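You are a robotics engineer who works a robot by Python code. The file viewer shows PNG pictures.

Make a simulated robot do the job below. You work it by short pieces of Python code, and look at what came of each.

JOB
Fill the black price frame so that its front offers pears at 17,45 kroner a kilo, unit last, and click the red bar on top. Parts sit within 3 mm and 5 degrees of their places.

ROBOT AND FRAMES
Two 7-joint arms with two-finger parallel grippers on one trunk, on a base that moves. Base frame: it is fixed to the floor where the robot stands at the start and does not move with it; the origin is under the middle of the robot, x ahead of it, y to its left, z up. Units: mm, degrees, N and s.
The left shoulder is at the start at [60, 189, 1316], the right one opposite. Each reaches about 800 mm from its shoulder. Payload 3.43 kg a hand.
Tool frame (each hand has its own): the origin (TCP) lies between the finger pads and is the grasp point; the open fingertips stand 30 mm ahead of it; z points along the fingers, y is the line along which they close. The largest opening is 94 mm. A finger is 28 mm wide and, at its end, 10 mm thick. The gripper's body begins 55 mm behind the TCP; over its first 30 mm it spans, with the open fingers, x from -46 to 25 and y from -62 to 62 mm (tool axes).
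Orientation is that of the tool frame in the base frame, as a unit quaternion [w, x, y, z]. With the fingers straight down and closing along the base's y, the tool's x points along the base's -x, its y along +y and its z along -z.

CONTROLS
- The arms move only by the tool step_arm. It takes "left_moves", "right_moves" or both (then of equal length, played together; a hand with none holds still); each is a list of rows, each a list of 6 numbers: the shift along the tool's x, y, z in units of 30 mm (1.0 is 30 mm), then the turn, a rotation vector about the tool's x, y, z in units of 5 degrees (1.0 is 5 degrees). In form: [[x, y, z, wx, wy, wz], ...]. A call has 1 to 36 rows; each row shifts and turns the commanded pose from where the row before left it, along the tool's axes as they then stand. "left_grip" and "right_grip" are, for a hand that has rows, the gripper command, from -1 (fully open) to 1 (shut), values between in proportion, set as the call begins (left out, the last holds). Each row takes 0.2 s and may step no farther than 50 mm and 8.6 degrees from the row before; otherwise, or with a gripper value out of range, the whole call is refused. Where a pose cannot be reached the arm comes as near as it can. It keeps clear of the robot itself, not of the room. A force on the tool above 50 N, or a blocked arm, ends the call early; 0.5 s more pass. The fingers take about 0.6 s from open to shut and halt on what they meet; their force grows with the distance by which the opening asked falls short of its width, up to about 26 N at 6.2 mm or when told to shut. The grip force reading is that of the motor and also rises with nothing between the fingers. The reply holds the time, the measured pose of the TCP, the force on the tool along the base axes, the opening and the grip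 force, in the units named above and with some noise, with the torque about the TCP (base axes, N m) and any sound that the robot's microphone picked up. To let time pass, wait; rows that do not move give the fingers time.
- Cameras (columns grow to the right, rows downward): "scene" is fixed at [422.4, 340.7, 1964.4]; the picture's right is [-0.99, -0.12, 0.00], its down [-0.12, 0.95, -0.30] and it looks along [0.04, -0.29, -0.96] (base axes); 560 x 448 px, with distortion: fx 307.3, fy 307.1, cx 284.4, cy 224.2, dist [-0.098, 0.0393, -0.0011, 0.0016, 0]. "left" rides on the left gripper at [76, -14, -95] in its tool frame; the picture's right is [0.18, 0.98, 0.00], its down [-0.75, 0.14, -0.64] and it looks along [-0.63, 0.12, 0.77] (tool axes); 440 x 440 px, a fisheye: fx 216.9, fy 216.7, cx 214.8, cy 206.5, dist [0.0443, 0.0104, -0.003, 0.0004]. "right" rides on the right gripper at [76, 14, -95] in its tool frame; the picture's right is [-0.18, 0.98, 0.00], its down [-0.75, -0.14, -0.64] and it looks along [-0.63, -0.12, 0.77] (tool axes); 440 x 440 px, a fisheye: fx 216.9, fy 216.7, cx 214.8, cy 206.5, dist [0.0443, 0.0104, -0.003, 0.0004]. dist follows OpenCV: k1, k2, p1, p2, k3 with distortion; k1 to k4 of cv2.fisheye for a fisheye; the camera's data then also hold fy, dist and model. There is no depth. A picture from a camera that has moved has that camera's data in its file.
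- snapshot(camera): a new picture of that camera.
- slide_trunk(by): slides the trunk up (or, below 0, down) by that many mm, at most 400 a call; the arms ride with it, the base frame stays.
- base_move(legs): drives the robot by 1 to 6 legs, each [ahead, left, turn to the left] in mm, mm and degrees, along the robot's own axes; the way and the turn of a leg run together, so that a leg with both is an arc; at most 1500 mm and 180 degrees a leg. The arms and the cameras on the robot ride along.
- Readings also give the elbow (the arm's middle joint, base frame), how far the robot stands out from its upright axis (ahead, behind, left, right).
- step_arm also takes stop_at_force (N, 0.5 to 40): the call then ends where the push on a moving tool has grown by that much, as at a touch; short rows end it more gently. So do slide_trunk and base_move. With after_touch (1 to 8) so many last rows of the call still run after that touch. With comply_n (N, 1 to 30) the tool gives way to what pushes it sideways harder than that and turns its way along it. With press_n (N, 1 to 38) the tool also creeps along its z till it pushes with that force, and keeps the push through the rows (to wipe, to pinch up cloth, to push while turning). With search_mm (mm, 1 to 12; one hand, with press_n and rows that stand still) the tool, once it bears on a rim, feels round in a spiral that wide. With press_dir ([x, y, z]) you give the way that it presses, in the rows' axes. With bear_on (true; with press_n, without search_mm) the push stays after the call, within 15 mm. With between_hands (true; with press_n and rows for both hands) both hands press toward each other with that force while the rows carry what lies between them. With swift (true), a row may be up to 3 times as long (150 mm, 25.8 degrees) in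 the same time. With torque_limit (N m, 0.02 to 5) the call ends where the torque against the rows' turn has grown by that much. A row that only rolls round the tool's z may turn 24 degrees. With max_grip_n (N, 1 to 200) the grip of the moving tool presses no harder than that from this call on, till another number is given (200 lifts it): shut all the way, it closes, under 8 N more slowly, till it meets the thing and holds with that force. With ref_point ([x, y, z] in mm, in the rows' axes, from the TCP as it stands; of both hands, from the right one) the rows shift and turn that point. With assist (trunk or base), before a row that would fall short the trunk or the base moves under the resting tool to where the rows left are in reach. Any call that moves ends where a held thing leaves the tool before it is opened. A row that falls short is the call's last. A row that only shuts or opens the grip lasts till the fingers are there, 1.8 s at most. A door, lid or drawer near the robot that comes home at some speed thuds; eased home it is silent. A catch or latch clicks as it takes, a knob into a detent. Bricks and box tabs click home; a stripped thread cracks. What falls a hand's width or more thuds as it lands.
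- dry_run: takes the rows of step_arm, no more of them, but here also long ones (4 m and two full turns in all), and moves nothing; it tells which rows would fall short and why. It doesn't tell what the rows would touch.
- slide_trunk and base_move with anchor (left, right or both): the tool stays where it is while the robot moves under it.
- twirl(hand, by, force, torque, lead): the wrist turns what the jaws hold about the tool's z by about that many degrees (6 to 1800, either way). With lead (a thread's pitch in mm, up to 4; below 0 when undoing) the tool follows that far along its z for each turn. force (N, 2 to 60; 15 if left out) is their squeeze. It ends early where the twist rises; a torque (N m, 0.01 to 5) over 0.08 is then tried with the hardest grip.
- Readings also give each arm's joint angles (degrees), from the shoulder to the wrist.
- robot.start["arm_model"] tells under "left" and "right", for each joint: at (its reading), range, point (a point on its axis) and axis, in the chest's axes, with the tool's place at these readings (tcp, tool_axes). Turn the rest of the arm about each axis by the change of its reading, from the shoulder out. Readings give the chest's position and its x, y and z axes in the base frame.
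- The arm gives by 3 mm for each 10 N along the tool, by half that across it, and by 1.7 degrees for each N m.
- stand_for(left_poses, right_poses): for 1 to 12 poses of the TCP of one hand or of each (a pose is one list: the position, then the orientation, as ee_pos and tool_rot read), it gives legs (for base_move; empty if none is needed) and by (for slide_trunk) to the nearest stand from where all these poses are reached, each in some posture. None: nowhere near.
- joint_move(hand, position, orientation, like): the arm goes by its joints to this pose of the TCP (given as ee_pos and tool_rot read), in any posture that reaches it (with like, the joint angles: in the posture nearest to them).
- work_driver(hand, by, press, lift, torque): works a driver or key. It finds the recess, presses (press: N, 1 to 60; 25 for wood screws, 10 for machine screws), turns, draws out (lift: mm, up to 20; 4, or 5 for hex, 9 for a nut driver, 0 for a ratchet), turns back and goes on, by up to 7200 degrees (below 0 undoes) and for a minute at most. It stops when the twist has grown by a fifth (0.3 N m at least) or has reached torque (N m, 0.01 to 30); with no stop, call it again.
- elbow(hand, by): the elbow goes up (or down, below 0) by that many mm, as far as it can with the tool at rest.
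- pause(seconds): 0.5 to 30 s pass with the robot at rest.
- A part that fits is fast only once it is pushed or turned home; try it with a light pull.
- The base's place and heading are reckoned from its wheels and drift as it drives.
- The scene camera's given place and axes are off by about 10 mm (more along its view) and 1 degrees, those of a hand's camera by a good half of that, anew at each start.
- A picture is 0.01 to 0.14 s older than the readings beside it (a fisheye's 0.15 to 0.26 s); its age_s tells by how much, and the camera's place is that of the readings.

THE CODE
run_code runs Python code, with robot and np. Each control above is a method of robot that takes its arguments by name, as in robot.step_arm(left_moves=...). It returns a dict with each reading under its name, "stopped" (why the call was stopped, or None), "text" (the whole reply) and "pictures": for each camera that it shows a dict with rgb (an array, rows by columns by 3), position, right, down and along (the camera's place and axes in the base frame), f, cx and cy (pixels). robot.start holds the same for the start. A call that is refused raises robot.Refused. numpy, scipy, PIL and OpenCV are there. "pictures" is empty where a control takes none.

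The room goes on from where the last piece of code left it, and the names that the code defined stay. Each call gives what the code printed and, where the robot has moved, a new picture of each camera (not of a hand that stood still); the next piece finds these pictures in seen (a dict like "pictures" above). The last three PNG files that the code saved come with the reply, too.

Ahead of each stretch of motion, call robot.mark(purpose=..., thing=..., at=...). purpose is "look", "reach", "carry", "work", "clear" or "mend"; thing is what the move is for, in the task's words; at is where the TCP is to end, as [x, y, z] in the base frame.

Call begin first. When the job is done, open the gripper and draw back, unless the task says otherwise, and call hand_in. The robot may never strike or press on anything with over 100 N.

Request:
begin()

```text
The code runs in /workdir/runs/start0.
clock: 0.0
left_ee_pos: [349.7, -1.9, 1171.7]
left_tool_rot: [-0.001, 0.0, 1.0, 0.0]
left_ft_force: [-0.3, -0.1, 0.1]
left_moment: [0.01, 0.01, -0.02]
left_width: 93.8
left_finger_force: 0.0
left_joint angles: [-33.3, 20.7, 10.0, 115.6, 0.0, 33.7, 33.3]
left_elbow: [201.3, 96.5, 1582.2]
right_ee_pos: [301.5, -285.6, 1172.0]
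right_tool_rot: [-0.001, 0.0, 1.0, -0.001]
right_ft_force: [-0.2, 0.5, -0.4]
right_moment: [0.03, 0.02, 0.01]
right_width: 94.0
right_finger_force: 0.1
right_joint angles: [21.7, 3.3, 21.2, 129.2, 0.0, 26.4, -21.7]
right_elbow: [160.4, -228.6, 1604.3]
trunk travel left (down, up): [-888.0, 102.0]
robot x, y, heading: [-0.8, -2.2, 0.1]
stands out: [405.0, 230.0, 279.0, 347.0]
chest position: [1.9, -0.2, 1315.7]
chest axes: [[1.0, 0.0, -0.001], [0.0, 1.0, 0.0008], [0.001, -0.0008, 1.0]]
at 0 s; pictures: scene, right, left
```

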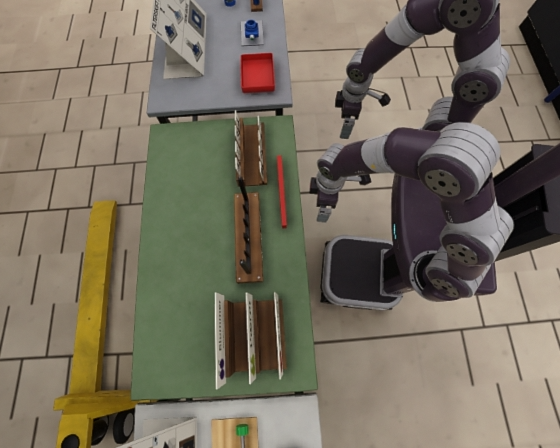

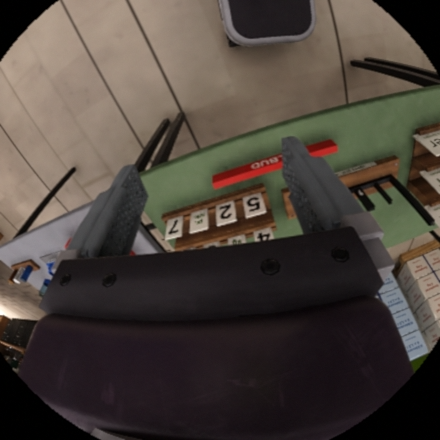

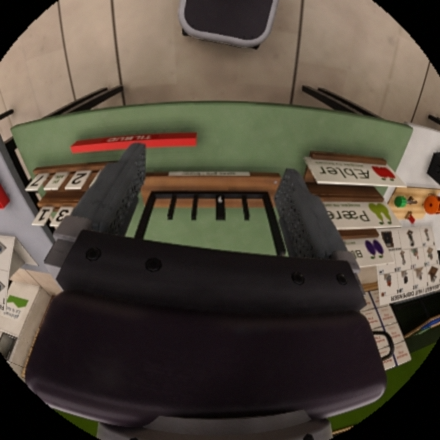

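```python
import cv2
from PIL import Image
print(robot.start.keys())
P=robot.start['pictures']
for k,v in P.items():
    print(k,{a:b for a,b in v.items() if a!='rgb'})
def save(img,name,scale=1,box=None,rot=0):
    im=Image.fromarray(img)
    if box: im=im.crop(box)
    im=im.resize((int(im.width*scale),int(im.height*scale)),Image.LANCZOS)
    if rot: im=im.rotate(rot,expand=True)
    im.save(name)
save(P['scene']['rgb'],'a.png',4,(120,90,340,410))
save(P['left']['rgb'],'b.png',3,(0,80,440,320),180)
save(P['right']['rgb'],'c.png',4,(130,100,440,280),180)
print(robot.start['arm_model'])
```

```text
dict_keys(['stopped', 'text', 'clock', 'left_ee_pos', 'left_tool_rot', 'left_ft_force', 'left_moment', 'left_width', 'left_finger_force', 'left_joint angles', 'left_elbow', 'right_ee_pos', 'right_tool_rot', 'right_ft_force', 'right_moment', 'right_width', 'right_finger_force', 'right_joint angles', 'right_elbow', 'trunk travel left (down, up)', 'robot x, y, heading', 'stands out', 'chest position', 'chest axes', 'pictures', 'arm_model'])
scene {'position': array([ 422.4,  340.7, 1964.4]), 'right': array([-0.9922, -0.1244,  0.    ]), 'down': array([-0.1188,  0.9477, -0.2962]), 'along': array([ 0.0369, -0.2939, -0.9551]), 'f': 307.3, 'cx': 284.4, 'cy': 224.2, 'fy': 307.1, 'dist': array([-0.098 ,  0.0393, -0.0011,  0.0016,  0.    ]), 'model': 'radial', 'age_s': 0.082}
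right {'position': array([ 224.8, -270.7, 1267.4]), 'right': array([1.848e-01, 9.828e-01, 8.000e-04]), 'down': array([ 0.7546, -0.1424,  0.6406]), 'along': array([ 0.6296, -0.1178, -0.7679]), 'f': 216.9, 'cx': 214.8, 'cy': 206.5, 'fy': 216.7, 'dist': array([ 0.0443,  0.0104, -0.003 ,  0.0004]), 'model': 'fisheye', 'age_s': 0.212}
left {'position': array([ 273.1,  -16.5, 1266.6]), 'right': array([-0.1843,  0.9829,  0.0015]), 'down': array([0.754 , 0.1404, 0.6417]), 'along': array([ 0.6304,  0.1193, -0.7671]), 'f': 216.9, 'cx': 214.8, 'cy': 206.5, 'fy': 216.7, 'dist': array([ 0.0443,  0.0104, -0.003 ,  0.0004]), 'model': 'fisheye', 'age_s': 0.236}
{'left': {'at': [-33.25, 20.7, 9.97, 115.59, 0.0, 33.74, 33.25], 'range': [[-129.0, 129.0], [-18.0, 155.0], [-26.0, 95.0], [2.0, 147.0], [-164.0, 164.0], [-115.0, 55.0], [-172.0, 172.0]], 'point': [[58.8, 189.8, -99.7], [58.7, 189.9, 0.3], [105.5, 159.2, 148.9], [198.0, 98.6, 267.9], [262.4, 56.4, 215.3], [348.0, 0.2, 62.5], [348.1, 0.1, -7.5]], 'axis': [[-0.001, 0.0008, 1.0], [0.5483, 0.8363, -0.0001], [0.5483, 0.8363, -0.0001], [0.5483, 0.8363, -0.0001], [-0.4654, 0.3053, 0.8308], [0.5483, 0.8363, -0.0001], [-0.0011, 0.0009, 1.0]], 'slides': [False, False, False, False, False, False, False], 'tcp': [348.2, 0.0, -142.5], 'tool_axes': [[-1.0, 0.0, -0.0011], [0.0, 1.0, -0.0009], [0.0011, -0.0009, -1.0]]}, 'right': {'at': [21.67, 3.25, 21.2, 129.17, -0.01, 26.39, -21.66], 'range': [[-129.0, 129.0], [-18.0, 155.0], [-26.0, 95.0], [2.0, 147.0], [-164.0, 164.0], [-115.0, 55.0], [-172.0, 172.0]], 'point': [[58.8, -187.9, -99.4], [58.7, -187.8, 0.6], [66.9, -191.0, 159.1], [157.2, -226.8, 289.4], [221.9, -252.5, 227.4], [298.0, -282.8, 62.7], [298.0, -282.9, -7.3]], 'axis': [[0.001, -0.0008, -1.0], [0.3693, 0.9293, -0.0004], [0.3693, 0.9293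, -0.0004], [0.3693, 0.9293, -0.0004], [0.4139, -0.1648, -0.8953], [0.3692, 0.9294, -0.0004], [0.0009, -0.0008, -1.0]], 'slides': [False, False, False, False, False, False, False], 'tcp': [298.2, -283.0, -142.3], 'tool_axes': [[-1.0, 0.0, -0.0009], [0.0, 1.0, -0.0008], [0.0009, -0.0008, -1.0]]}}
at 0 s; pictures: a.png, b.png, c.png
```

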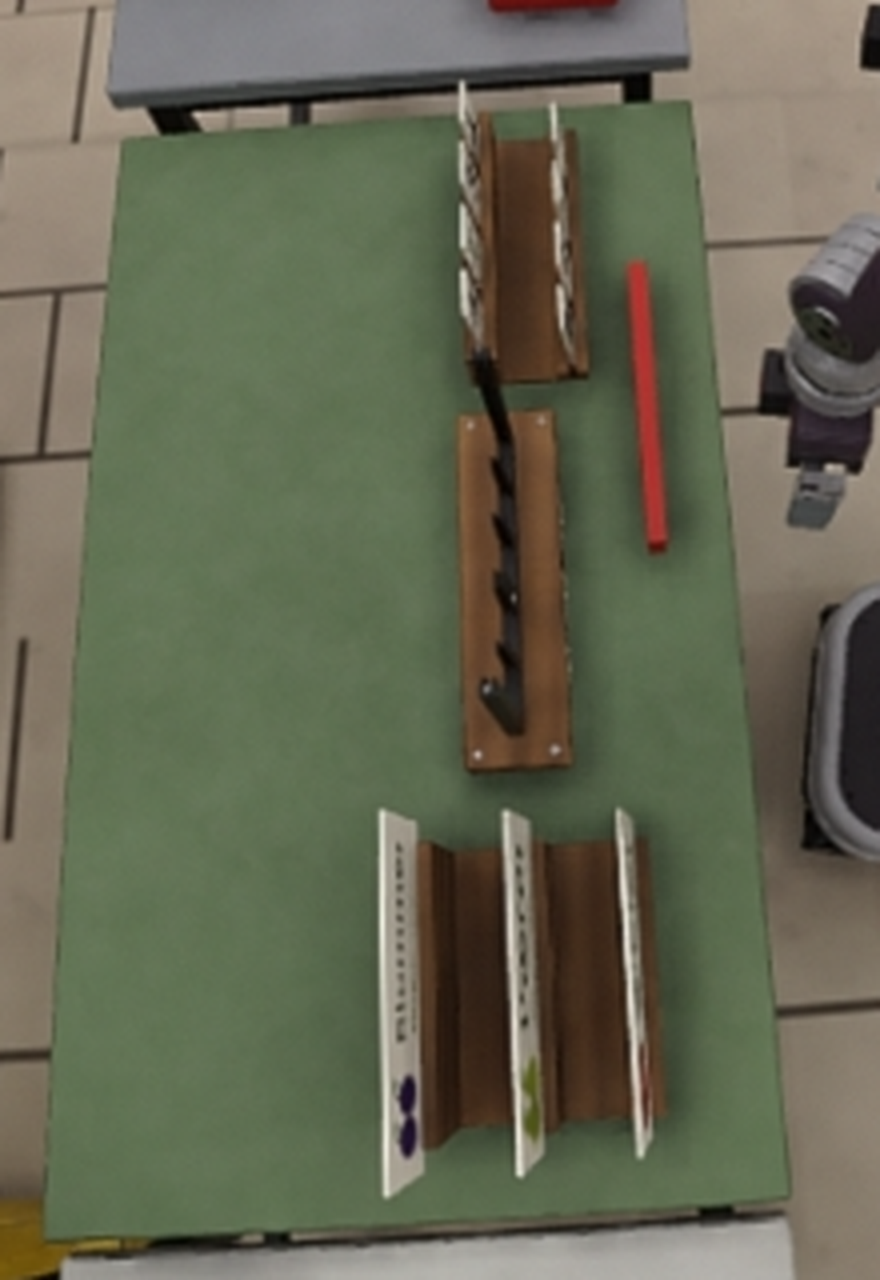

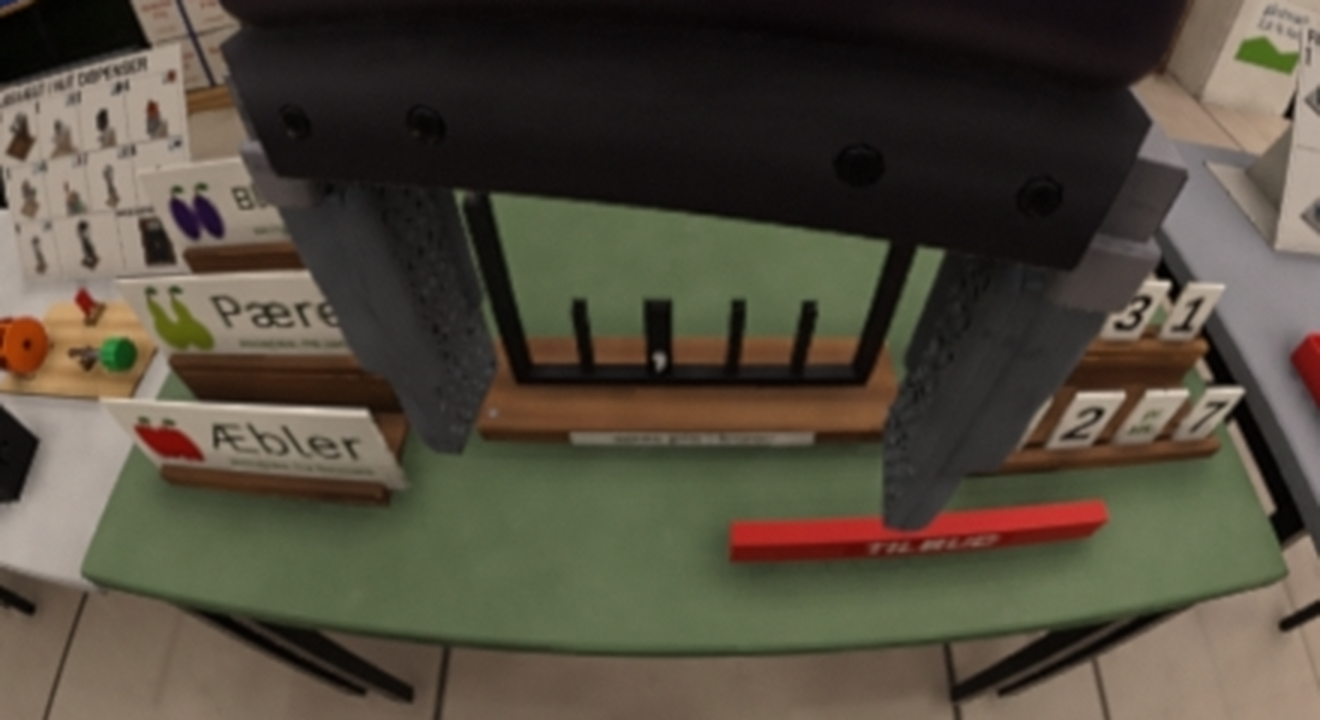

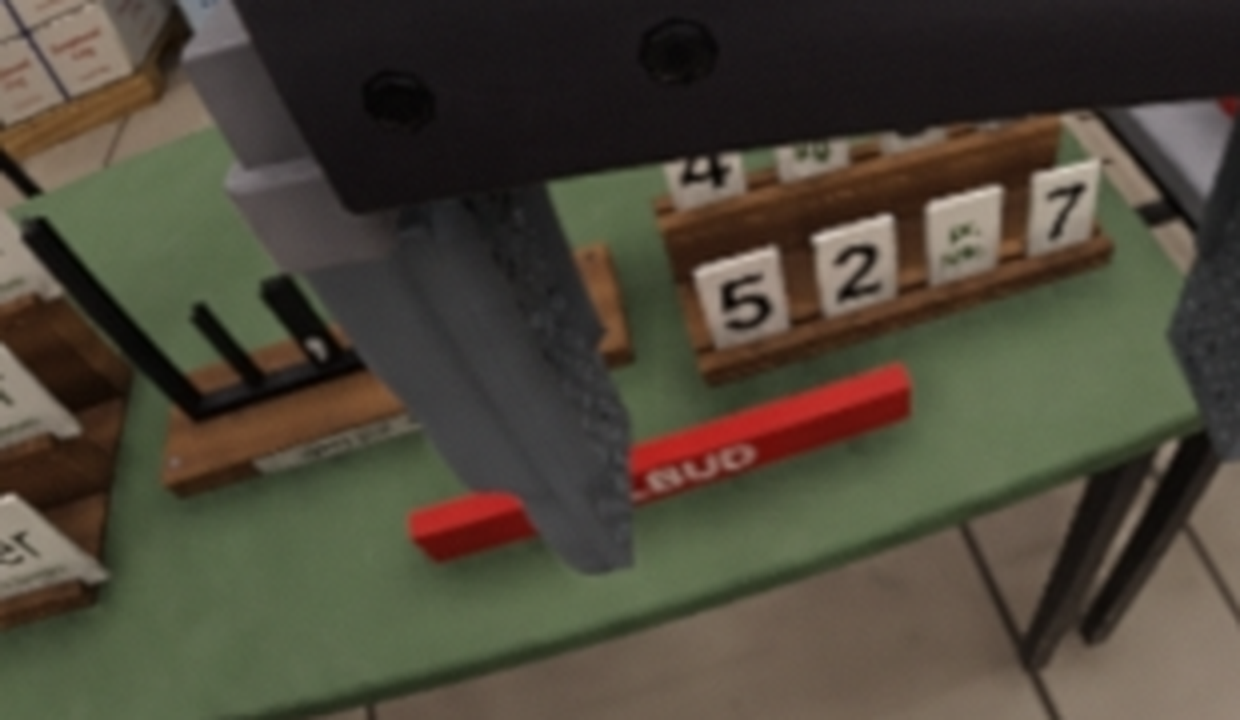

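```python
from scipy.spatial.transform import Rotation as Rot
from scipy.optimize import least_squares
def snap(cam,n=6):
    ims=[];ps=[];rs=[]
    for i in range(n):
        r=robot.snapshot(camera=cam); p=r['pictures'][cam]; ims.append(p['rgb'].astype(float)); ps.append(p); rs.append(r)
    q=dict(ps[-1]); q['rgb']=np.clip(np.mean(ims,0),0,255).round().astype(np.uint8); q['flt']=np.mean(ims,0)
    for k in ['position','right','down','along']: q[k]=np.mean([p[k] for p in ps],0)
    q['reads']=[{k:v for k,v in r.items() if k!='pictures'} for r in rs]
    return q
def KD(c): return np.array([[c['f'],0,c['cx']],[0,c['fy'],c['cy']],[0,0,1.]]),np.array(c['dist'],float)
def camR(c):
    R=np.array([c['right'],c['down'],c['along']]).T
    u,s,vt=np.linalg.svd(R); return u@vt
def ray(c,uv):
    K,D=KD(c)
    if c['model']=='fisheye':
        x=(uv[0]-c['cx'])/c['f'];y=(uv[1]-c['cy'])/c['fy'];td=np.hypot(x,y);t=td
        for _ in range(20):
            t-= (t*(1+D[0]*t**2+D[1]*t**4+D[2]*t**6+D[3]*t**8)-td)/(1+3*D[0]*t**2+5*D[1]*t**4+7*D[2]*t**6+9*D[3]*t**8)
        d=np.array([x/td*np.sin(t),y/td*np.sin(t),np.cos(t)])
    else:
        p=cv2.undistortPoints(np.array([[uv]],float),K,D)[0,0]; d=np.array([p[0],p[1],1]); d/=np.linalg.norm(d)
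    return camR(c)@d
def proj(c,X):
    X=np.atleast_2d(np.array(X,float)); p=(X-c['position'])@camR(c); D=c['dist']
    if c['model']=='fisheye':
        r=np.hypot(p[:,0],p[:,1])+1e-12; t=np.arctan2(r,p[:,2]); td=t*(1+D[0]*t**2+D[1]*t**4+D[2]*t**6+D[3]*t**8)
        return np.c_[c['f']*td*p[:,0]/r+c['cx'],c['fy']*td*p[:,1]/r+c['cy']]
    x=p[:,0]/p[:,2];y=p[:,1]/p[:,2];r2=x*x+y*y;k=1+D[0]*r2+D[1]*r2**2+D[4]*r2**3
    return np.c_[c['f']*(x*k+2*D[2]*x*y+D[3]*(r2+2*x*x))+c['cx'],c['fy']*(y*k+D[2]*(r2+2*y*y)+2*D[3]*x*y)+c['cy']]
def tri(obs):
    A=np.zeros((3,3));b=np.zeros(3)
    for c,uv in obs:
        d=ray(c,uv);M=np.eye(3)-np.outer(d,d);A+=M;b+=M@c['position']
    X=np.linalg.solve(A,b)
    X=least_squares(lambda X:np.concatenate([proj(c,X)[0]-uv for c,uv in obs]),X).x
    return X.round(1),[ (proj(c,X)[0]-uv).round(1).tolist() for c,uv in obs]
def hit(c,uv,ax,val):
    d=ray(c,uv);t=(val-c['position'][ax])/d[ax];return (c['position']+t*d).round(1)
from PIL import ImageDraw
def zoom(c,name,box,s=6,step=10,gamma=1.0,pts=None):
    img=c['flt'] if 'flt' in c else c['rgb'].astype(float)
    img=255*(np.clip(img,0,255)/255)**gamma
    x0,y0,x1,y1=box
    M=np.array([[1/s,0,x0],[0,1/s,y0]],float)
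    o=cv2.warpAffine(img.astype(np.float32),M,(int((x1-x0)*s),int((y1-y0)*s)),flags=cv2.INTER_CUBIC|cv2.WARP_INVERSE_MAP)
    im=Image.fromarray(np.clip(o,0,255).astype(np.uint8));d=ImageDraw.Draw(im)
    xs=range(-(-x0//step)*step,x1,step); ys=range(-(-y0//step)*step,y1,step)
    for x in xs: d.text(((x-x0)*s-8,0),str(x),fill=(255,255,0))
    for y in ys: d.text((0,(y-y0)*s-5),str(y),fill=(255,255,0))
    for x in xs:
        for y in ys:
            u,v=(x-x0)*s,(y-y0)*s; d.line([u-2,v,u+2,v],fill=(0,255,255)); d.line([u,v-2,u,v+2],fill=(0,255,255))
    if pts is not None:
        for p in pts:
            u,v=(p[0]-x0)*s,(p[1]-y0)*s; d.ellipse([u-2,v-2,u+2,v+2],fill=(255,0,255))
    im.save(name)
S0=snap('scene',10);L0=snap('left',10);R0=snap('right',10)
print(L0['reads'][-1])
print([r.get('clock') for r in R0['reads']])
zoom(S0,'a.png',(220,100,310,300),7,gamma=.7)
zoom(L0,'b.png',(120,120,310,270),7,gamma=.7)
zoom(R0,'c.png',(150,130,420,260),5,gamma=.7)
```

```text
{'stopped': None, 'text': 'taken', 'taken': ''}
[None, None, None, None, None, None, None, None, None, None]
at 0 s; pictures: a.png, b.png, c.png
```

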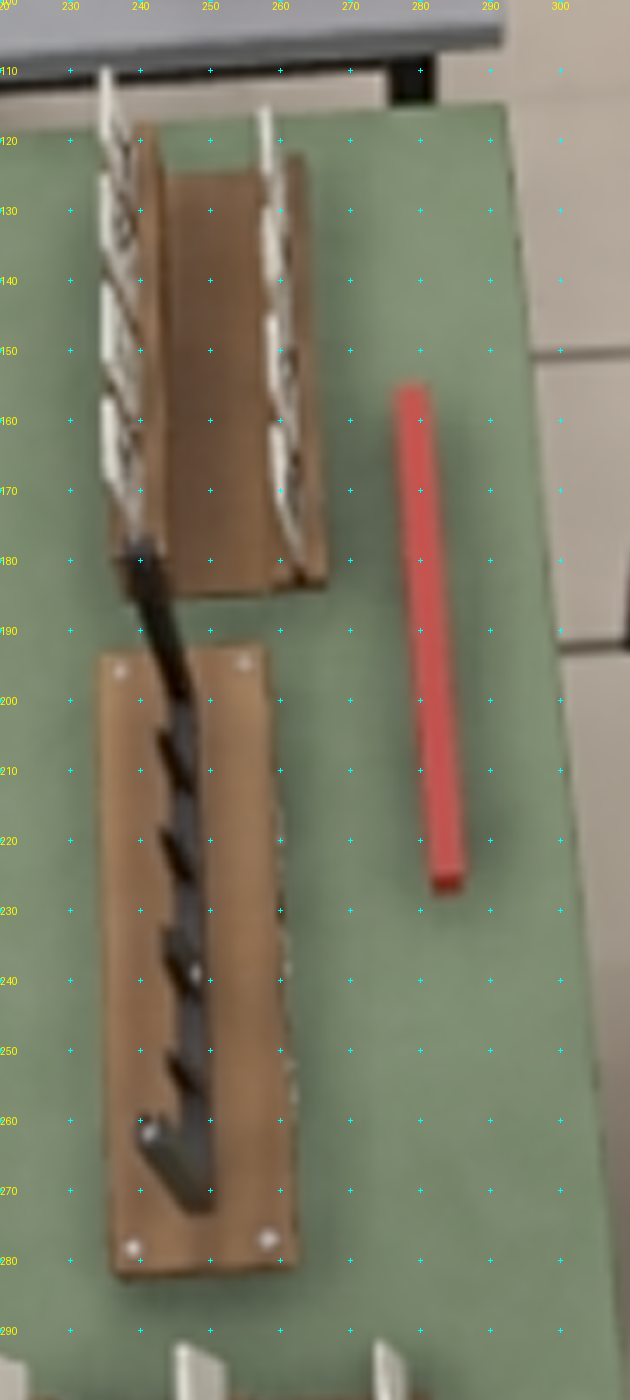

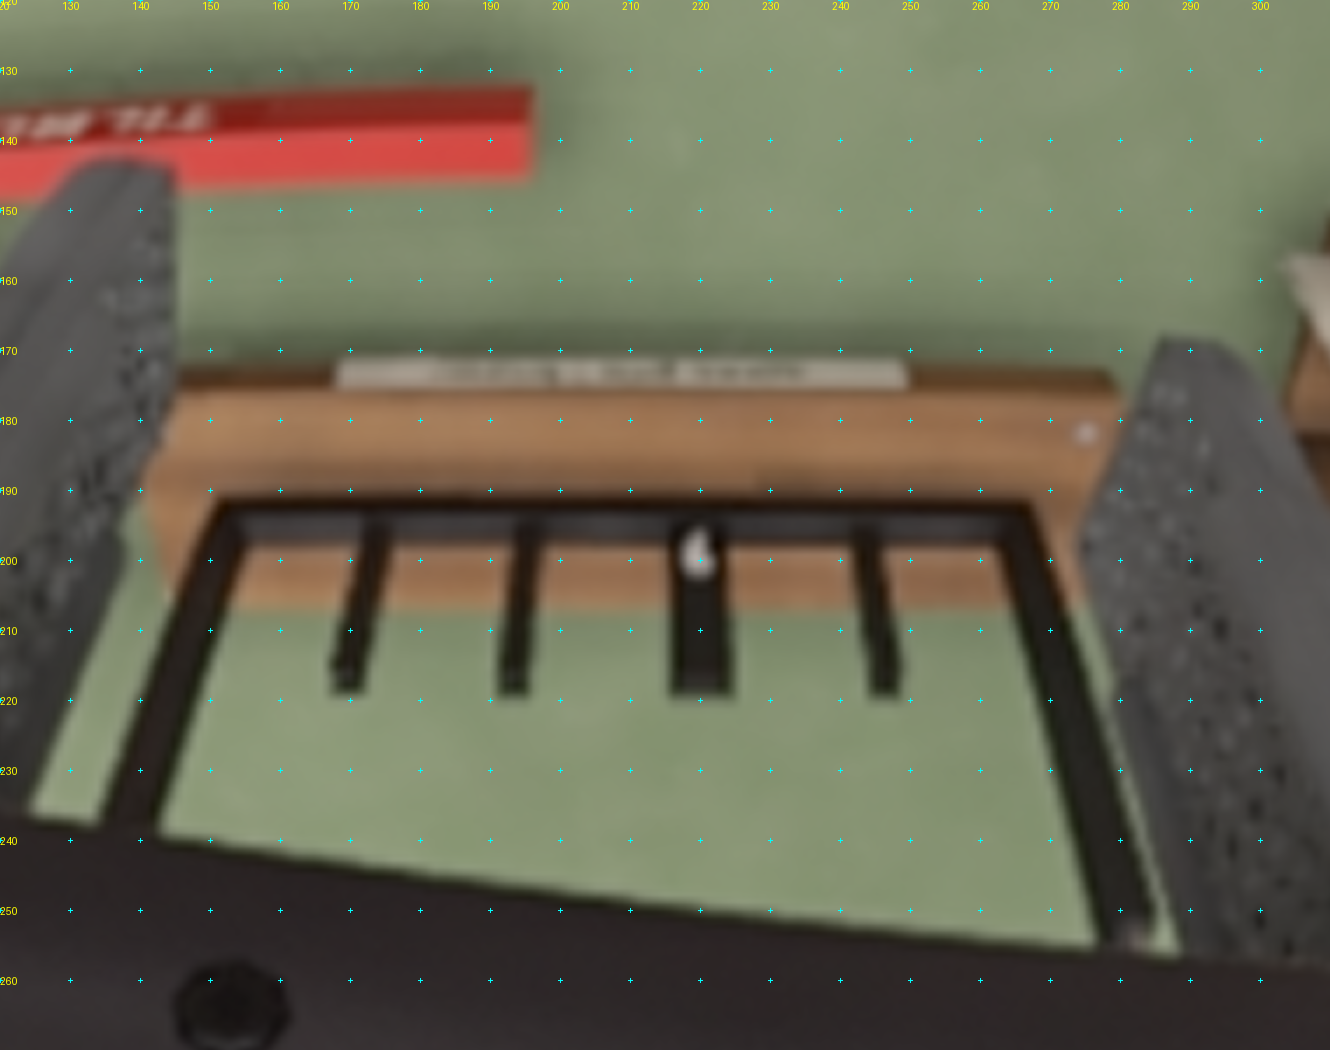

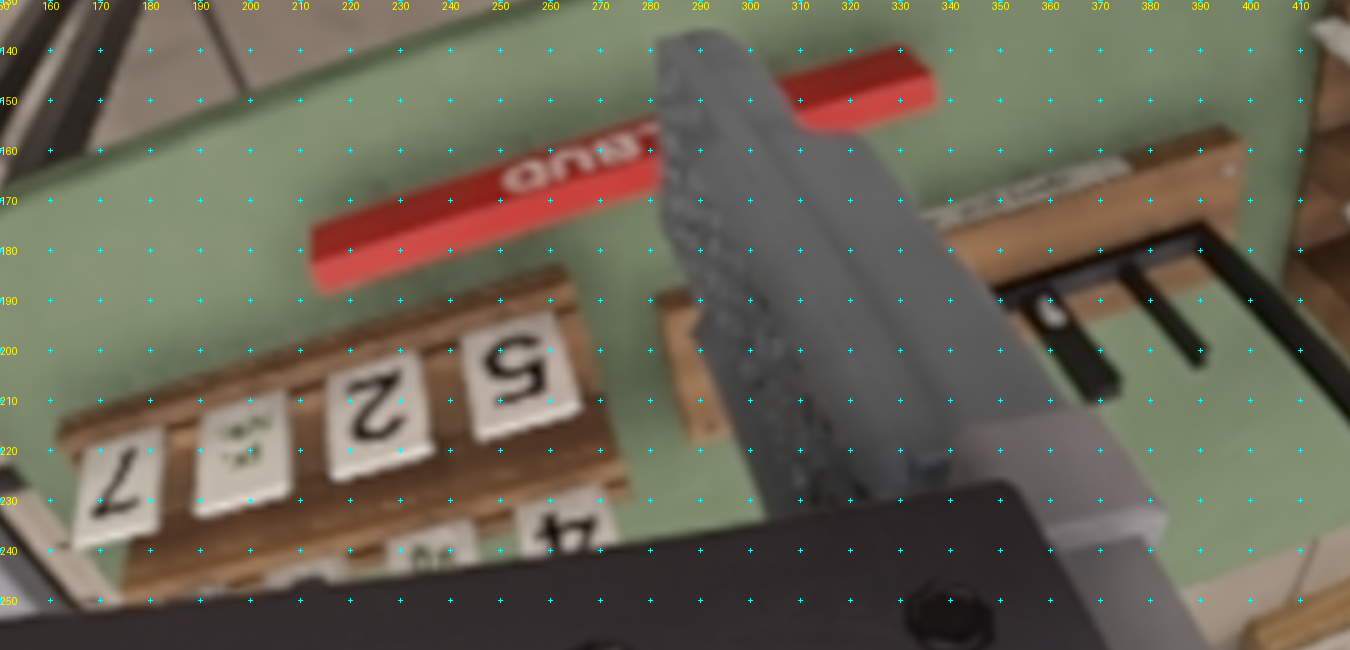

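```python
T=lambda n,*o:print(n,*tri(o))
T('screw FL',(L0,(275,181.7)),(R0,(395.8,163.8)))
T('screw FL S',(L0,(275,181.7)),(R0,(395.8,163.8)),(S0,(258.3,277)))
T('comma',(L0,(219.6,199.3)),(R0,(360.2,192.3)))
T('comma S',(L0,(219.6,199.3)),(R0,(360.2,192.3)),(S0,(248,239)))
T('bar top front left',(L0,(196,137.4)),(R0,(336.5,145)))
T('bar bot front left',(L0,(196,132.3)),(R0,(330.8,138.6)))
T('bar top back left',(L0,(195.8,145.5)),(R0,(337,150.5)))
T('div1 top',(L0,(246.3,219.7)),(R0,(390.5,203.3)))
T('div2 top',(L0,(220.2,219.4)),(R0,(371.3,210)))
T('frame bot left',(L0,(267,191.5)),(R0,(390.5,174.5)))
T('post L top',(L0,(282.5,254)),(S0,(241.3,261.7)))
zoom(L0,'a.png',(10,120,130,250),9,gamma=.7)
zoom(L0,'b.png',(290,130,420,280),8,gamma=.7)
zoom(R0,'c.png',(360,110,440,240),8,gamma=.7)
```

```text
screw FL [525.2 181.4 831.3] [[0.1, -0.3], [-0.0, 0.3]]
screw FL S [539.  197.9 808.8] [[2.2, 0.4], [-1.6, 0.0], [0.1, -1.5]]
comma [581.4  53.6 861.7] [[0.1, -0.2], [-0.0, 0.2]]
comma S [595.1  62.6 844.2] [[2.4, 0.3], [-1.4, -0.0], [0.2, -2.2]]
bar top front left [451.3 -23.2 830.2] [[-0.1, 0.2], [0.0, -0.2]]
bar bot front left [448.9 -25.1 801.7] [[0.2, -0.5], [-0.1, 0.6]]
bar top back left [467.8 -20.6 831.2] [[0.2, -0.6], [-0.1, 0.7]]
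div1 top [577.  110.8 925.7] [[0.1, -0.2], [-0.0, 0.2]]
div2 top [589.8  55.3 922.9] [[-0.0, 0.1], [-0.0, -0.1]]
frame bot left [556.6 170.2 833.9] [[0.0, -0.0], [-0.0, 0.0]]
post L top [ 582.4  182.2 1007. ] [[0.9, -0.5], [-0.9, -1.3]]
at 0 s; pictures: a.png, b.png, c.png
```

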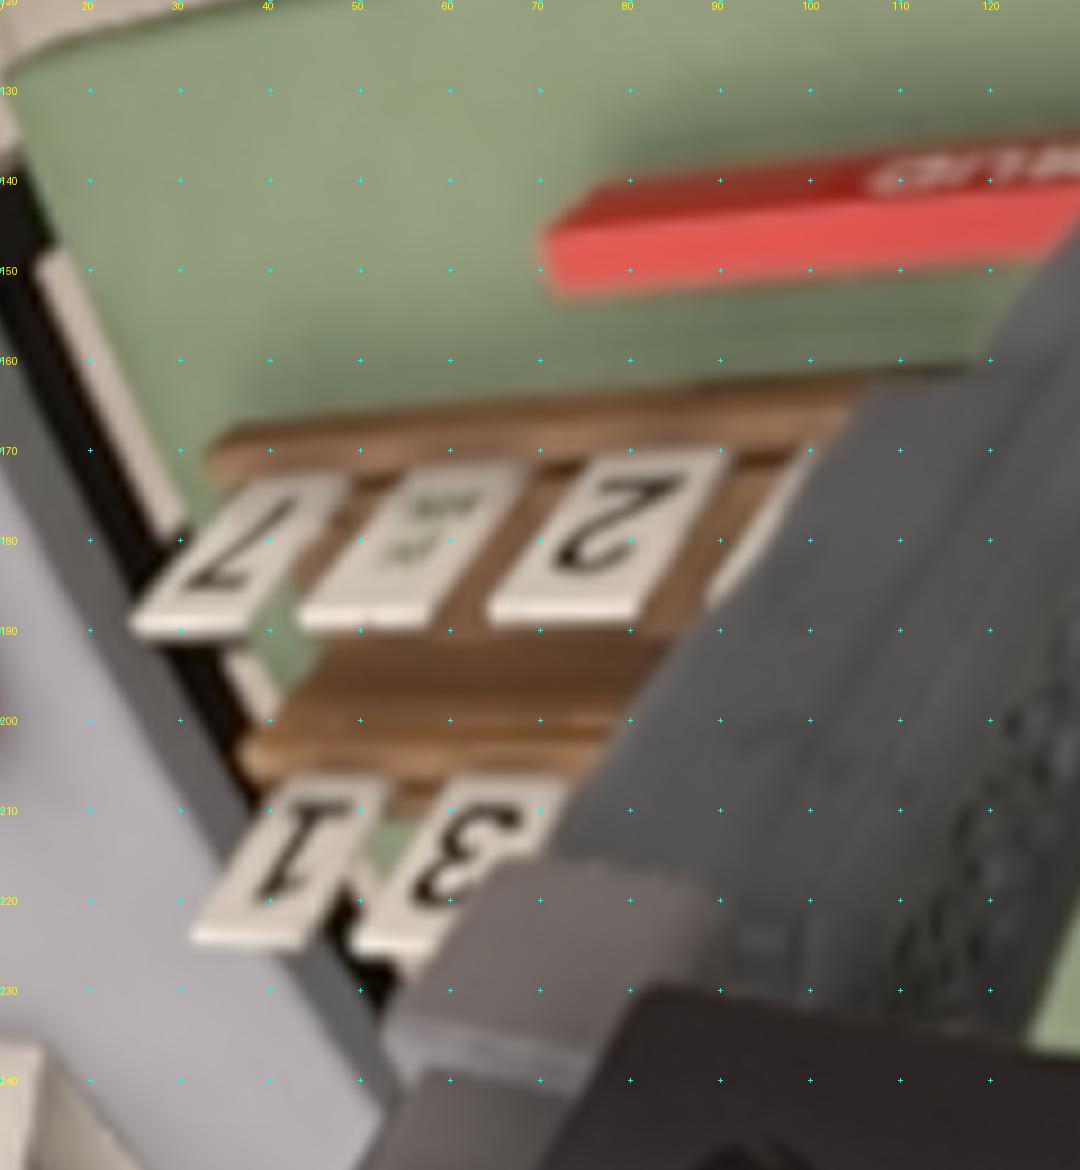

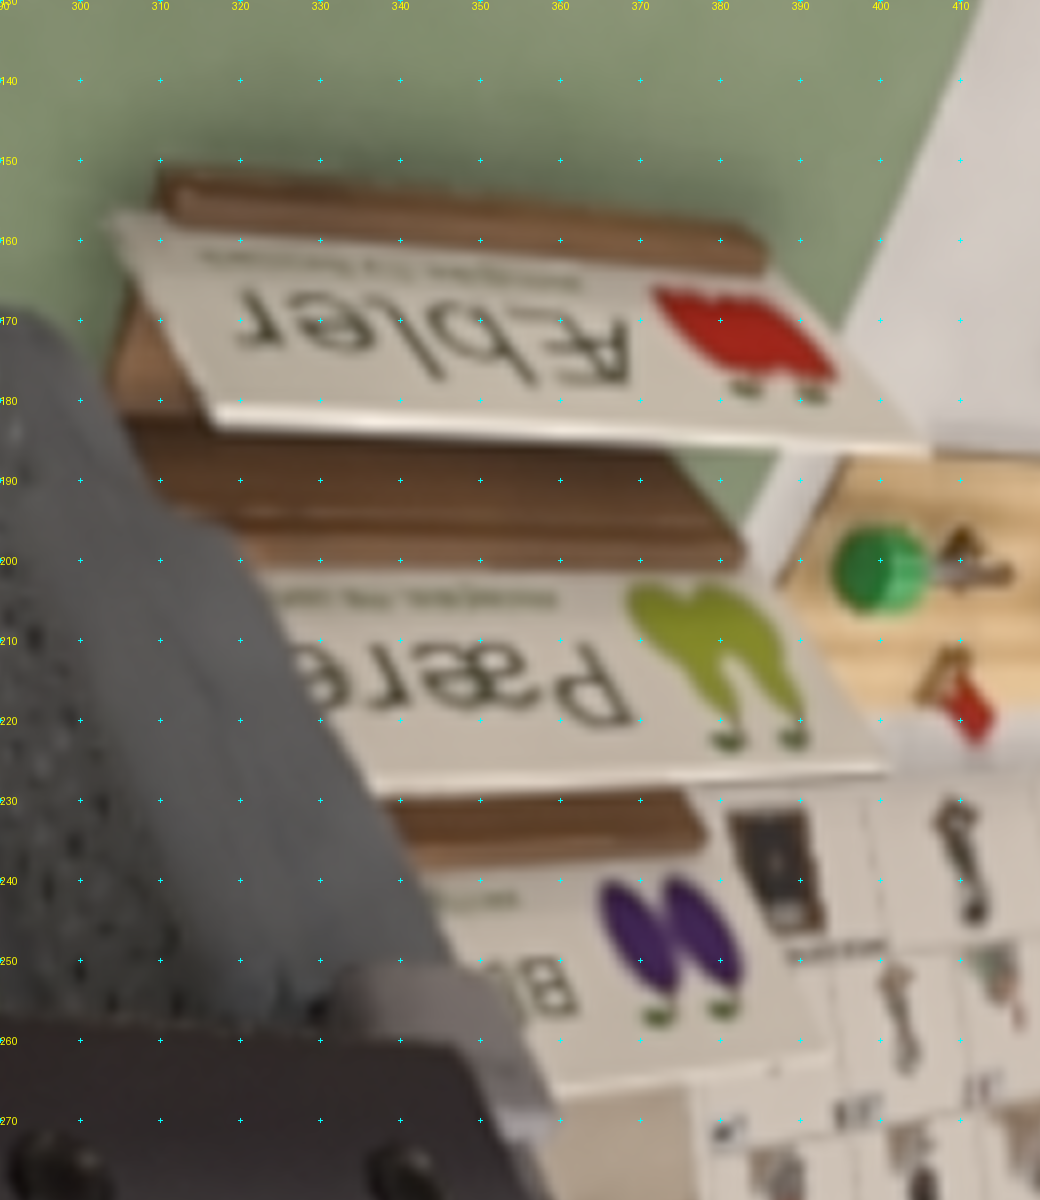

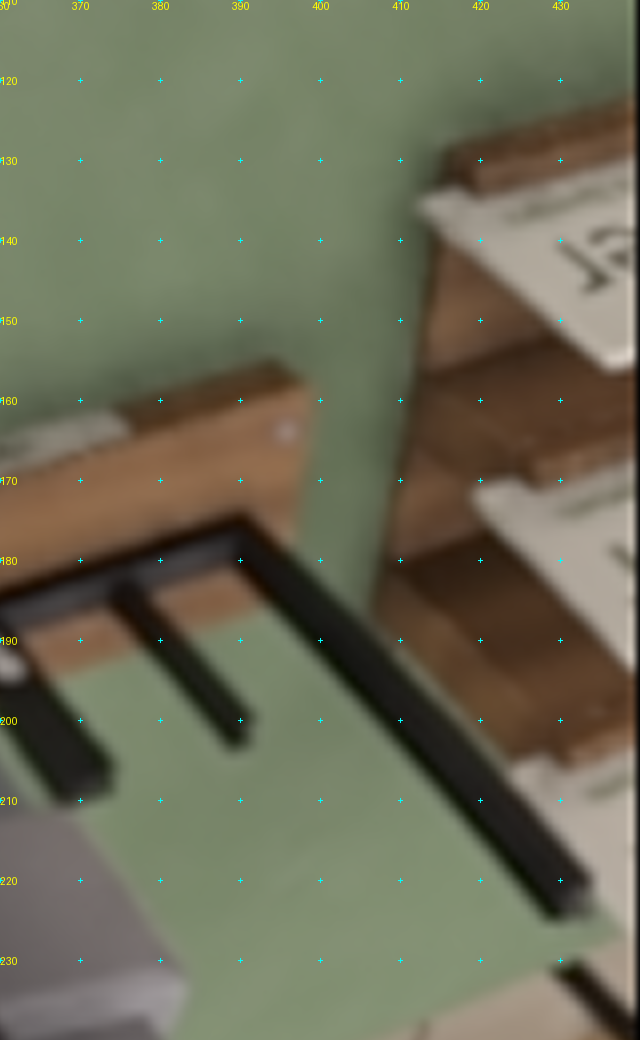

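```python
T('post L top',(L0,(282.5,254)),(R0,(431.8,222.5)))
T('7 top R',(L0,(24.8,189.5)),(R0,(164.8,238.8)))
T('7 top L',(L0,(37.2,189.6)),(R0,(181.5,235)))
T('stk top R',(L0,(43.2,188.8)),(R0,(189,232.5)))
T('stk top L',(L0,(57.7,188.6)),(R0,(208,228.2)))
T('2 top R',(L0,(64.2,187.7)),(R0,(216,225)))
T('2 top L',(L0,(81,187.7)),(R0,(236.5,220.2)))
T('2 bot R',(L0,(75.5,170.5)),(R0,(215,204.3)))
T('2 bot L',(L0,(91.5,170)),(R0,(233.2,200)))
T('bar top front right',(L0,(70.2,146)),(R0,(211.8,182.3)))
T('bar top back right',(L0,(71.8,153)),(R0,(214,189)))
T('bar bot front right',(L0,(76.8,140.6)),(R0,(212.3,175.5)))
T('apple top R',(L0,(316.8,182)),(R0,(436,155)))
zoom(S0,'a.png',(200,280,300,400),8,gamma=.7)
for z in (880,890):
  print(hit(R0,(245.3,217),2,z),hit(R0,(266,211.7),2,z))
```

```text
post L top [ 562.7  167.6 1024.5] [[0.0, -0.2], [0.0, 0.3]]
7 top R [ 628.4 -484.6  879.9] [[-0.1, 0.4], [0.0, -0.4]]
7 top L [ 621.1 -434.4  880.2] [[-0.1, 0.4], [0.0, -0.4]]
stk top R [ 616.7 -412.7  878.5] [[-0.1, 0.4], [0.0, -0.5]]
stk top L [ 607.3 -359.9  880.4] [[-0.2, 0.6], [0.0, -0.6]]
2 top R [ 601.5 -338.2  879.4] [[-0.1, 0.4], [-0.0, -0.5]]
2 top L [ 592.7 -285.4  881. ] [[-0.2, 0.5], [-0.0, -0.6]]
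2 bot R [ 590.8 -338.6  812. ] [[0.0, -0.0], [0.0, 0.0]]
2 bot L [ 584.3 -287.9  811.7] [[-0.1, 0.3], [0.0, -0.3]]
bar top front right [ 510.5 -331.5  825.3] [[0.0, -0.0], [0.0, 0.0]]
bar top back right [ 529.7 -329.7  826.6] [[-0.0, 0.2], [-0.0, -0.2]]
bar bot front right [ 510.4 -330.5  793.7] [[-0.0, 0.1], [-0.0, -0.1]]
apple top R [458.  234.1 912.8] [[0.4, -0.8], [-0.2, 1.1]]
[ 589.1 -263.2  880. ] [ 581.4 -211.7  880. ]
[ 579.7 -263.3  890. ] [ 572.2 -213.2  890. ]
at 0 s; pictures: a.png
```

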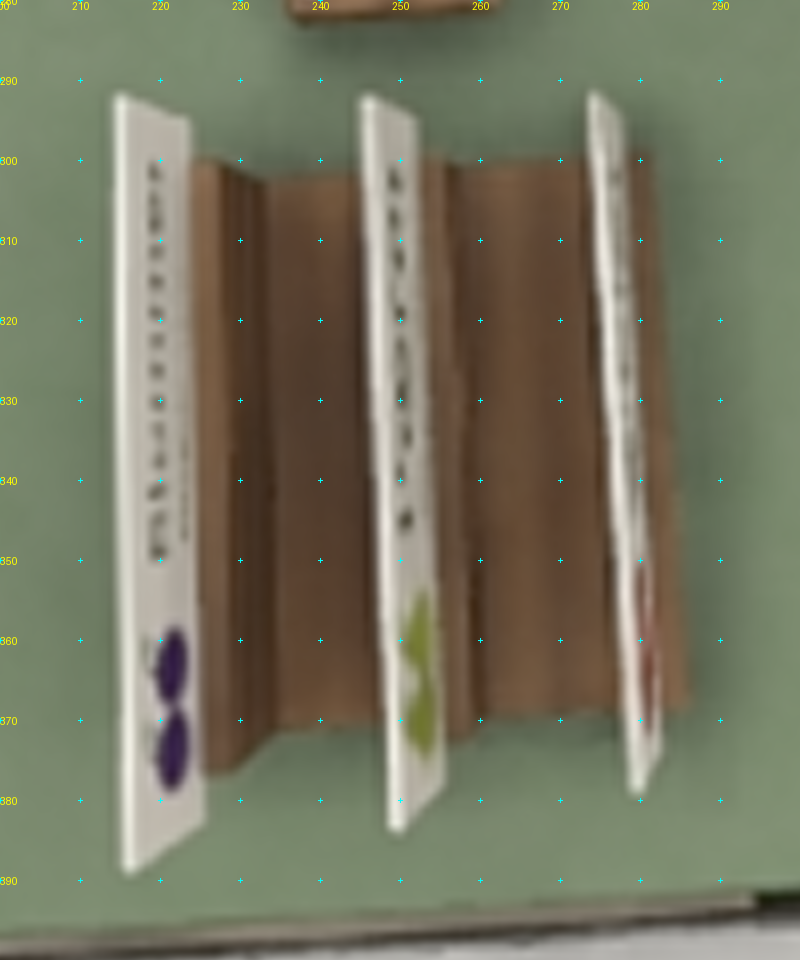

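```python
for uv in [(11,128),(60,111.5),(180,102),(300,105),(412,126)]: print('edge',hit(L0,uv,2,797))
for uv in [(150.5,125),(292.3,115),(317.5,389),(131.5,399.5)]: print('S table',hit(S0,uv,2,780))
print('base front',tri([(L0,(222,41)),(R0,(272,45))]))
for uv in [(323,262),(324,295)]: print(hit(S0,uv,2,250))
for uv in [(393,200),(395,240)]: print('chest',hit(S0,uv,2,1250))
print('pear',tri([(L0,(401,226)),(S0,(249.5,384))]), hit(S0,(245.8,292),2,950),hit(S0,(249.5,384),2,950))
print('apple',tri([(L0,(316.8,182)),(S0,(274,291.5))]),tri([(L0,(406,186)),(S0,(279.6,379))]))
print('tile1', tri([(L0,(31.2,224)),(S0,(235,109.5))]),'tile7',tri([(L0,(24.8,189.5)),(S0,(257.7,115))]))
AM=robot.start['arm_model']
def fk(h,q,allpts=False):
    m=AM[h];R=np.eye(3);t=np.zeros(3);pts=[]
    for i in range(7):
        p=np.array(m['point'][i]);a=np.array(m['axis'][i]);a/=np.linalg.norm(a)
        pts.append(R@p+t)
        Ri=Rot.from_rotvec(a*np.radians(q[i]-m['at'][i])).as_matrix()
        t=R@(p-Ri@p)+t;R=R@Ri
    P=R@np.array(m['tcp'])+t;Rt=R@np.array(m['tool_axes']).T
    return (P,Rt,np.array(pts)) if allpts else (P,Rt)
def ik(h,P,R,q0=None):
    m=AM[h];q0=np.array(m['at'] if q0 is None else q0,float);rg=np.array(m['range'])
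    def f(q):
        p,r=fk(h,q);return np.r_[p-P,Rot.from_matrix(r@R.T).as_rotvec()*300,(q-q0)*0.003]
    s=least_squares(f,np.clip(q0,rg[:,0]+1,rg[:,1]-1),bounds=(rg[:,0],rg[:,1]))
    return s.x.round(1),np.linalg.norm(s.fun[:6]).round(1)
DOWN=np.diag([-1.,1,-1])
Rz=lambda a:Rot.from_euler('z',a,degrees=True).as_matrix()
Ry=lambda a:Rot.from_euler('y',a,degrees=True).as_matrix()
Rx=lambda a:Rot.from_euler('x',a,degrees=True).as_matrix()
for u0,v0 in [(-440,-30),(-420,-30)]:
    ch=np.array([u0,v0,1316.]);print(u0,v0)
    for n,h,P,R in [('t1','right',(50,-479,950),Rx(20)@Rz(90)@DOWN),('s1','right',(0,120,925),Rx(20)@Rz(90)@DOWN),('s2','right',(0,62,925),Rz(90)@DOWN),('t7','right',(-50,-479,890),Rz(90)@DOWN),('kg','right',(50,-329,950),Rx(-30)@Rz(90)@DOWN),('s5','right',(0,-120,925),Rx(-30)@Rz(90)@DOWN),('s5up','right',(0,-120,1120),Rx(-30)@Rz(90)@DOWN),('bar','right',(-135,-180,830),Rz(90)@DOWN),
        ('card','left',(10,374,970),Rz(-90)@DOWN),('cardin','left',(0,0,1130),Rz(-90)@DOWN),('look','left',(-150,80,1000),Rz(-25)@Ry(-15)@DOWN)]:
        print(n,*ik(h,np.array(P)-ch,R))
```

```text
edge [ 481.6 -557.3  797. ]
edge [ 432.3 -367.9  797. ]
edge [387.9 -69.5 797. ]
edge [338.3 187.2 797. ]
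edge [276.1 536.2 797. ]
S table [1143.  -423.1  780. ]
S table [ 497.8 -549.4  780. ]
S table [276.1 569.3 780. ]
S table [930.2 697.3 780. ]
base front (array([220.1,   7.2, 130.8]), [[-0.5, 1.2], [0.1, -1.3]])
[244.8   7.8 250. ]
[222.6 190.1 250. ]
chest [ 186.2   23.4 1250. ]
chest [ 179.2  127.5 1250. ]
pear (array([508.6, 547.7, 945.9]), [[1.1, -0.8], [-1.3, -0.7]]) [557.6 273.8 950. ] [504.  548.4 950. ]
apple (array([472.5, 253.5, 886.6]), [[0.5, -0.4], [-0.8, -0.6]]) (array([417.3, 532.2, 889.5]), [[0.6, -0.5], [-0.9, -0.4]])
tile1 (array([ 721.3, -462.4,  916.9]), [[2.7, 0.2], [1.8, -3.2]]) tile7 (array([ 630.4, -477.4,  875.9]), [[2.7, 0.4], [2.1, -3.3]])
-440 -30
t1 [  37.5   89.1   -3.9   47.  -162.1  -61.6   42. ] 0.0
s1 [ -35.1   79.3   -2.    77.3 -128.7  -21.1   77.4] 0.0
s2 [-36.3  72.2  10.5  68.7   0.1  28.6 -53.8] 0.0
t7 [  38.3   70.4   16.7   76.    -0.    17.  -128.3] 0.0
kg [  1.1  64.3  19.3  76.1 -59.6  35.4 -37. ] 0.0
s5 [-27.7  70.   16.2  74.8 -41.3  42.  -25.6] 0.0
s5up [-27.7  40.4  13.6  92.3 -33.2  53.8 -37.6] 0.0
bar [ -8.8  66.8  38.4  90.9  -0.2 -15.9 -81. ] 0.0
card [  28.7   62.    10.1   83.3   -0.2   24.6 -118.6] 0.0
cardin [-22.8  35.8   8.4 100.4  -0.   35.5 -67.2] 0.0
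look [-17.4  27.7  46.5 122.5  -3.7 -31.5  -4.2] 0.0
-420 -30
t1 [  38.9   84.2   -1.4   54.8 -161.4  -56.8   39. ] 0.0
s1 [ -36.6   77.7   -2.    82.7 -119.7  -18.5   69.3] 0.0
s2 [-37.8  69.3  12.8  72.7   0.2  25.2 -52.4] 0.0
t7 [  40.    68.3   18.8   79.1   -0.    13.9 -130. ] 0.0
kg [  1.2  60.4  24.1  78.6 -64.1  33.7 -31.7] 0.0
s5 [-29.   67.1  19.3  78.  -43.   39.7 -21.7] 0.0
s5up [-29.   37.4  15.3  96.2 -33.7  51.9 -35.1] 0.0
bar [ -9.5  65.9  41.3  92.2  -0.2 -19.3 -80.3] 0.0
card [  30.    59.4   12.1   87.3   -0.2   21.2 -119.8] 0.0
cardin [-23.9  32.9   9.7 104.5  -0.   32.9 -66.1] 0.0
look [-19.4  26.   50.  123.9  -2.5 -34.7  -3.4] 0.0
at 0 s; pictures: none, as the robot has not moved
```

```python
def ik2(h,P,R):
    m=AM[h];rg=np.array(m['range']);rg[4]=[-110,110];rg[5]=[0,80];rg[2]=[4,12]
    q0=np.clip(np.array(m['at'],float),rg[:,0]+1,rg[:,1]-1);q0[6]=-80
    def f(q):
        p,r=fk(h,q);return np.r_[p-P,Rot.from_matrix(r@R.T).as_rotvec()*300,(q-q0)*0.003]
    s=least_squares(f,q0,bounds=(rg[:,0],rg[:,1]))
    return s.x.round(0),np.linalg.norm(s.fun[:6]).round(1)
np.set_printoptions(suppress=True,linewidth=160)
for u0,v0 in [(-430,-90),(-410,-70),(-410,-110)]:
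    ch=np.array([u0,v0,1316.]);print(u0,v0)
    for n,h,P,R in [('t1','right',(50,-485,940),Rx(17)@Rz(90)@DOWN),('t1up','right',(50,-485,1030),Rx(17)@Rz(90)@DOWN),('s1','right',(0,115,925),Rx(17)@Rz(90)@DOWN),('s2','right',(0,62,925),Rz(90)@DOWN),('s2up','right',(0,62,1030),Rz(90)@DOWN),('t7','right',(-50,-479,890),Rz(90)@DOWN),('t5','right',(-50,-254,890),Rz(90)@DOWN),('kg','right',(50,-320,940),Rx(-30)@Rz(90)@DOWN),('kgup','right',(50,-320,1040),Rx(-30)@Rz(90)@DOWN),('s5','right',(0,-120,925),Rx(-30)@Rz(90)@DOWN),('s5up','right',(0,-120,1120),Rx(-30)@Rz(90)@DOWN),('bar','right',(-135,-180,830),Rz(90)@DOWN),('barin','right',(0,0,1060),Rz(90)@DOWN),
        ('card','left',(10,395,950),Rz(-90)@DOWN),('cardup','left',(10,395,1130),Rz(-90)@DOWN),('cardin','left',(0,0,1130),Rz(-90)@DOWN)]:
        print(n,*ik2(h,np.array(P)-ch,R))
```

```text
-430 -90
t1 [  32.   78.    4.   64.   20.   46. -138.] 0.0
t1up [  32.   64.    4.   73.   19.   50. -136.] 0.0
s1 [-42.  80.   4.  62.  30.  26. -74.] 0.0
s2 [-42.  79.   4.  61.   0.  36. -48.] 0.0
s2up [-42.  63.   4.  72.   0.  40. -48.] 0.0
t7 [  32.   70.   12.   91.    0.    7. -122.] 0.0
t5 [  -4.   68.   12.  102.   33.    0. -119.] 12.0
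kg [ -8.  69.  12.  81. -56.  36. -30.] 0.0
kgup [ -8.  52.  12.  92. -50.  40. -38.] 0.0
s5 [-35.  75.  10.  72. -34.  47. -26.] 0.0
s5up [-35.  46.   8.  89. -29.  59. -35.] 0.0
bar [ -23.   80.   12.   96.   36.    0. -103.] 49.4
barin [-37.  52.   7.  86.   0.  35. -53.] 0.0
card [  38.   71.    6.   72.   -0.   31. -128.] 0.0
cardup [  38.   47.    4.   82.   -0.   46. -128.] 0.0
cardin [-15.  31.  11. 107.  -0.  31. -75.] 0.0
-410 -70
t1 [  36.   77.    5.   66.   20.   45. -141.] 0.0
t1up [  36.   62.    5.   75.   18.   49. -139.] 0.0
s1 [-42.  73.  11.  68.  39.  21. -84.] 0.0
s2 [-42.  75.   6.  71.   0.  29. -48.] 0.0
s2up [-42.  58.   6.  81.   0.  35. -48.] 0.0
t7 [  36.   70.   12.   92.    0.    6. -126.] 0.0
t5 [  -1.   68.   12.  104.   34.    0. -124.] 23.0
kg [ -6.  67.  12.  88. -64.  34. -24.] 0.0
kgup [ -6.  51.  12.  98. -56.  37. -34.] 0.0
s5 [-34.  72.  12.  79. -38.  42. -22.] 0.0
s5up [-34.  41.  11.  95. -30.  55. -33.] 0.0
bar [ -19.   80.   12.   98.  101.    1. -172.] 62.9
barin [-36.  47.  10.  92.   0.  30. -54.] 0.0
card [  37.   67.    9.   79.   -0.   25. -127.] 0.0
cardup [  37.   43.    5.   91.   -0.   42. -127.] 0.0
cardin [-19.  29.  11. 110.  -0.  30. -71.] 0.0
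-410 -110
t1 [  32.   72.    9.   71.   23.   40. -141.] 0.0
t1up [  32.   58.    8.   80.   21.   44. -138.] 0.0
s1 [-45.  80.   4.  62.  30.  25. -71.] 0.0
s2 [-46.  79.   4.  61.   0.  35. -44.] 0.0
s2up [-46.  63.   4.  73.   0.  40. -44.] 0.0
t7 [  31.   69.   12.   98.    0.    1. -121.] 0.0
t5 [  -8.   68.   12.  103.   34.    0. -116.] 21.3
kg [-11.  68.  12.  86. -58.  35. -25.] 0.0
kgup [-11.  51.  12.  96. -51.  39. -34.] 0.0
s5 [-39.  74.  11.  73. -32.  47. -24.] 0.0
s5up [-39.  45.   8.  90. -27.  59. -33.] 0.0
bar [ -28.   80.   12.   97.  110.    2. -172.] 53.7
barin [-40.  52.   7.  86.   0.  35. -50.] 0.0
card [  41.   71.    6.   73.   -0.   30. -131.] 0.0
cardup [  41.   47.    4.   83.   -0.   46. -131.] 0.0
cardin [-13.  28.  12. 112.  -0.  28. -77.] 0.0
at 0 s; pictures: none, as the robot has not moved
```

```python
robot.mark(purpose="reach",thing="price tiles in the rack",at=[530,-363,1172])
r=robot.base_move(legs=[[169,-153,10.5]])
print(r['text'])
S1=snap('scene',8);L1=snap('left',10);R1=snap('right',10)
rd1=r
```

```text
clock: 2.2
left_ee_pos: [531.0, -77.8, 1171.3]
left_tool_rot: [-0.002, -0.09, 0.996, 0.001]
left_ft_force: [0.7, 0.1, 0.3]
left_moment: [0.02, 0.04, 0.01]
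left_width: 93.8
left_finger_force: 0.1
left_joint angles: [-33.3, 20.8, 9.9, 115.5, 0.0, 33.9, 33.3]
left_elbow: [364.9, -6.1, 1583.7]
right_ee_pos: [533.6, -364.3, 1171.3]
right_tool_rot: [-0.001, -0.091, 0.996, 0.001]
right_ft_force: [-0.5, -0.1, 0.0]
right_moment: [0.03, -0.01, 0.02]
right_width: 94.0
right_finger_force: 0.0
right_joint angles: [21.7, 3.4, 21.2, 129.1, 0.1, 26.5, -21.8]
right_elbow: [381.8, -332.9, 1605.1]
trunk travel left (down, up): [-888.0, 102.0]
robot x, y, heading: [186.1, -138.1, 10.4]
stands out: [407.0, 259.0, 277.0, 348.0]
chest position: [187.7, -139.5, 1315.2]
chest axes: [[0.9838, 0.1793, -0.0022], [-0.1793, 0.9838, 0.0019], [0.0025, -0.0015, 1.0]]
at 2 s; pictures: scene, right, left
```

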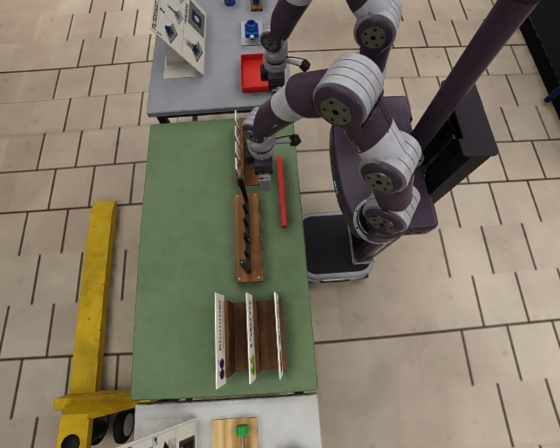

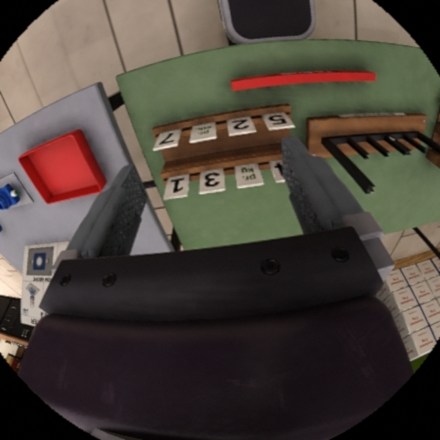

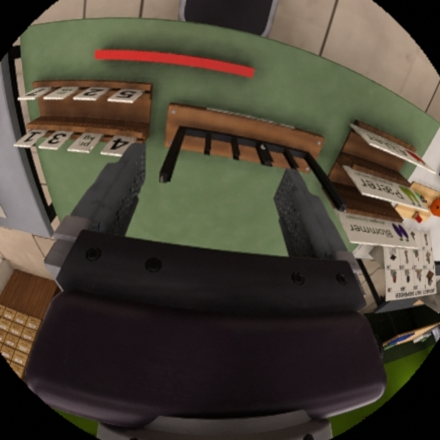

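```python
zoom(R1,'a.png',(145,95,305,205),9,gamma=.7)
zoom(L1,'b.png',(150,90,355,220),7,gamma=.5)
zoom(R1,'c.png',(295,100,440,205),9,gamma=.5)
```

```text
at 2 s; pictures: a.png, b.png, c.png
```

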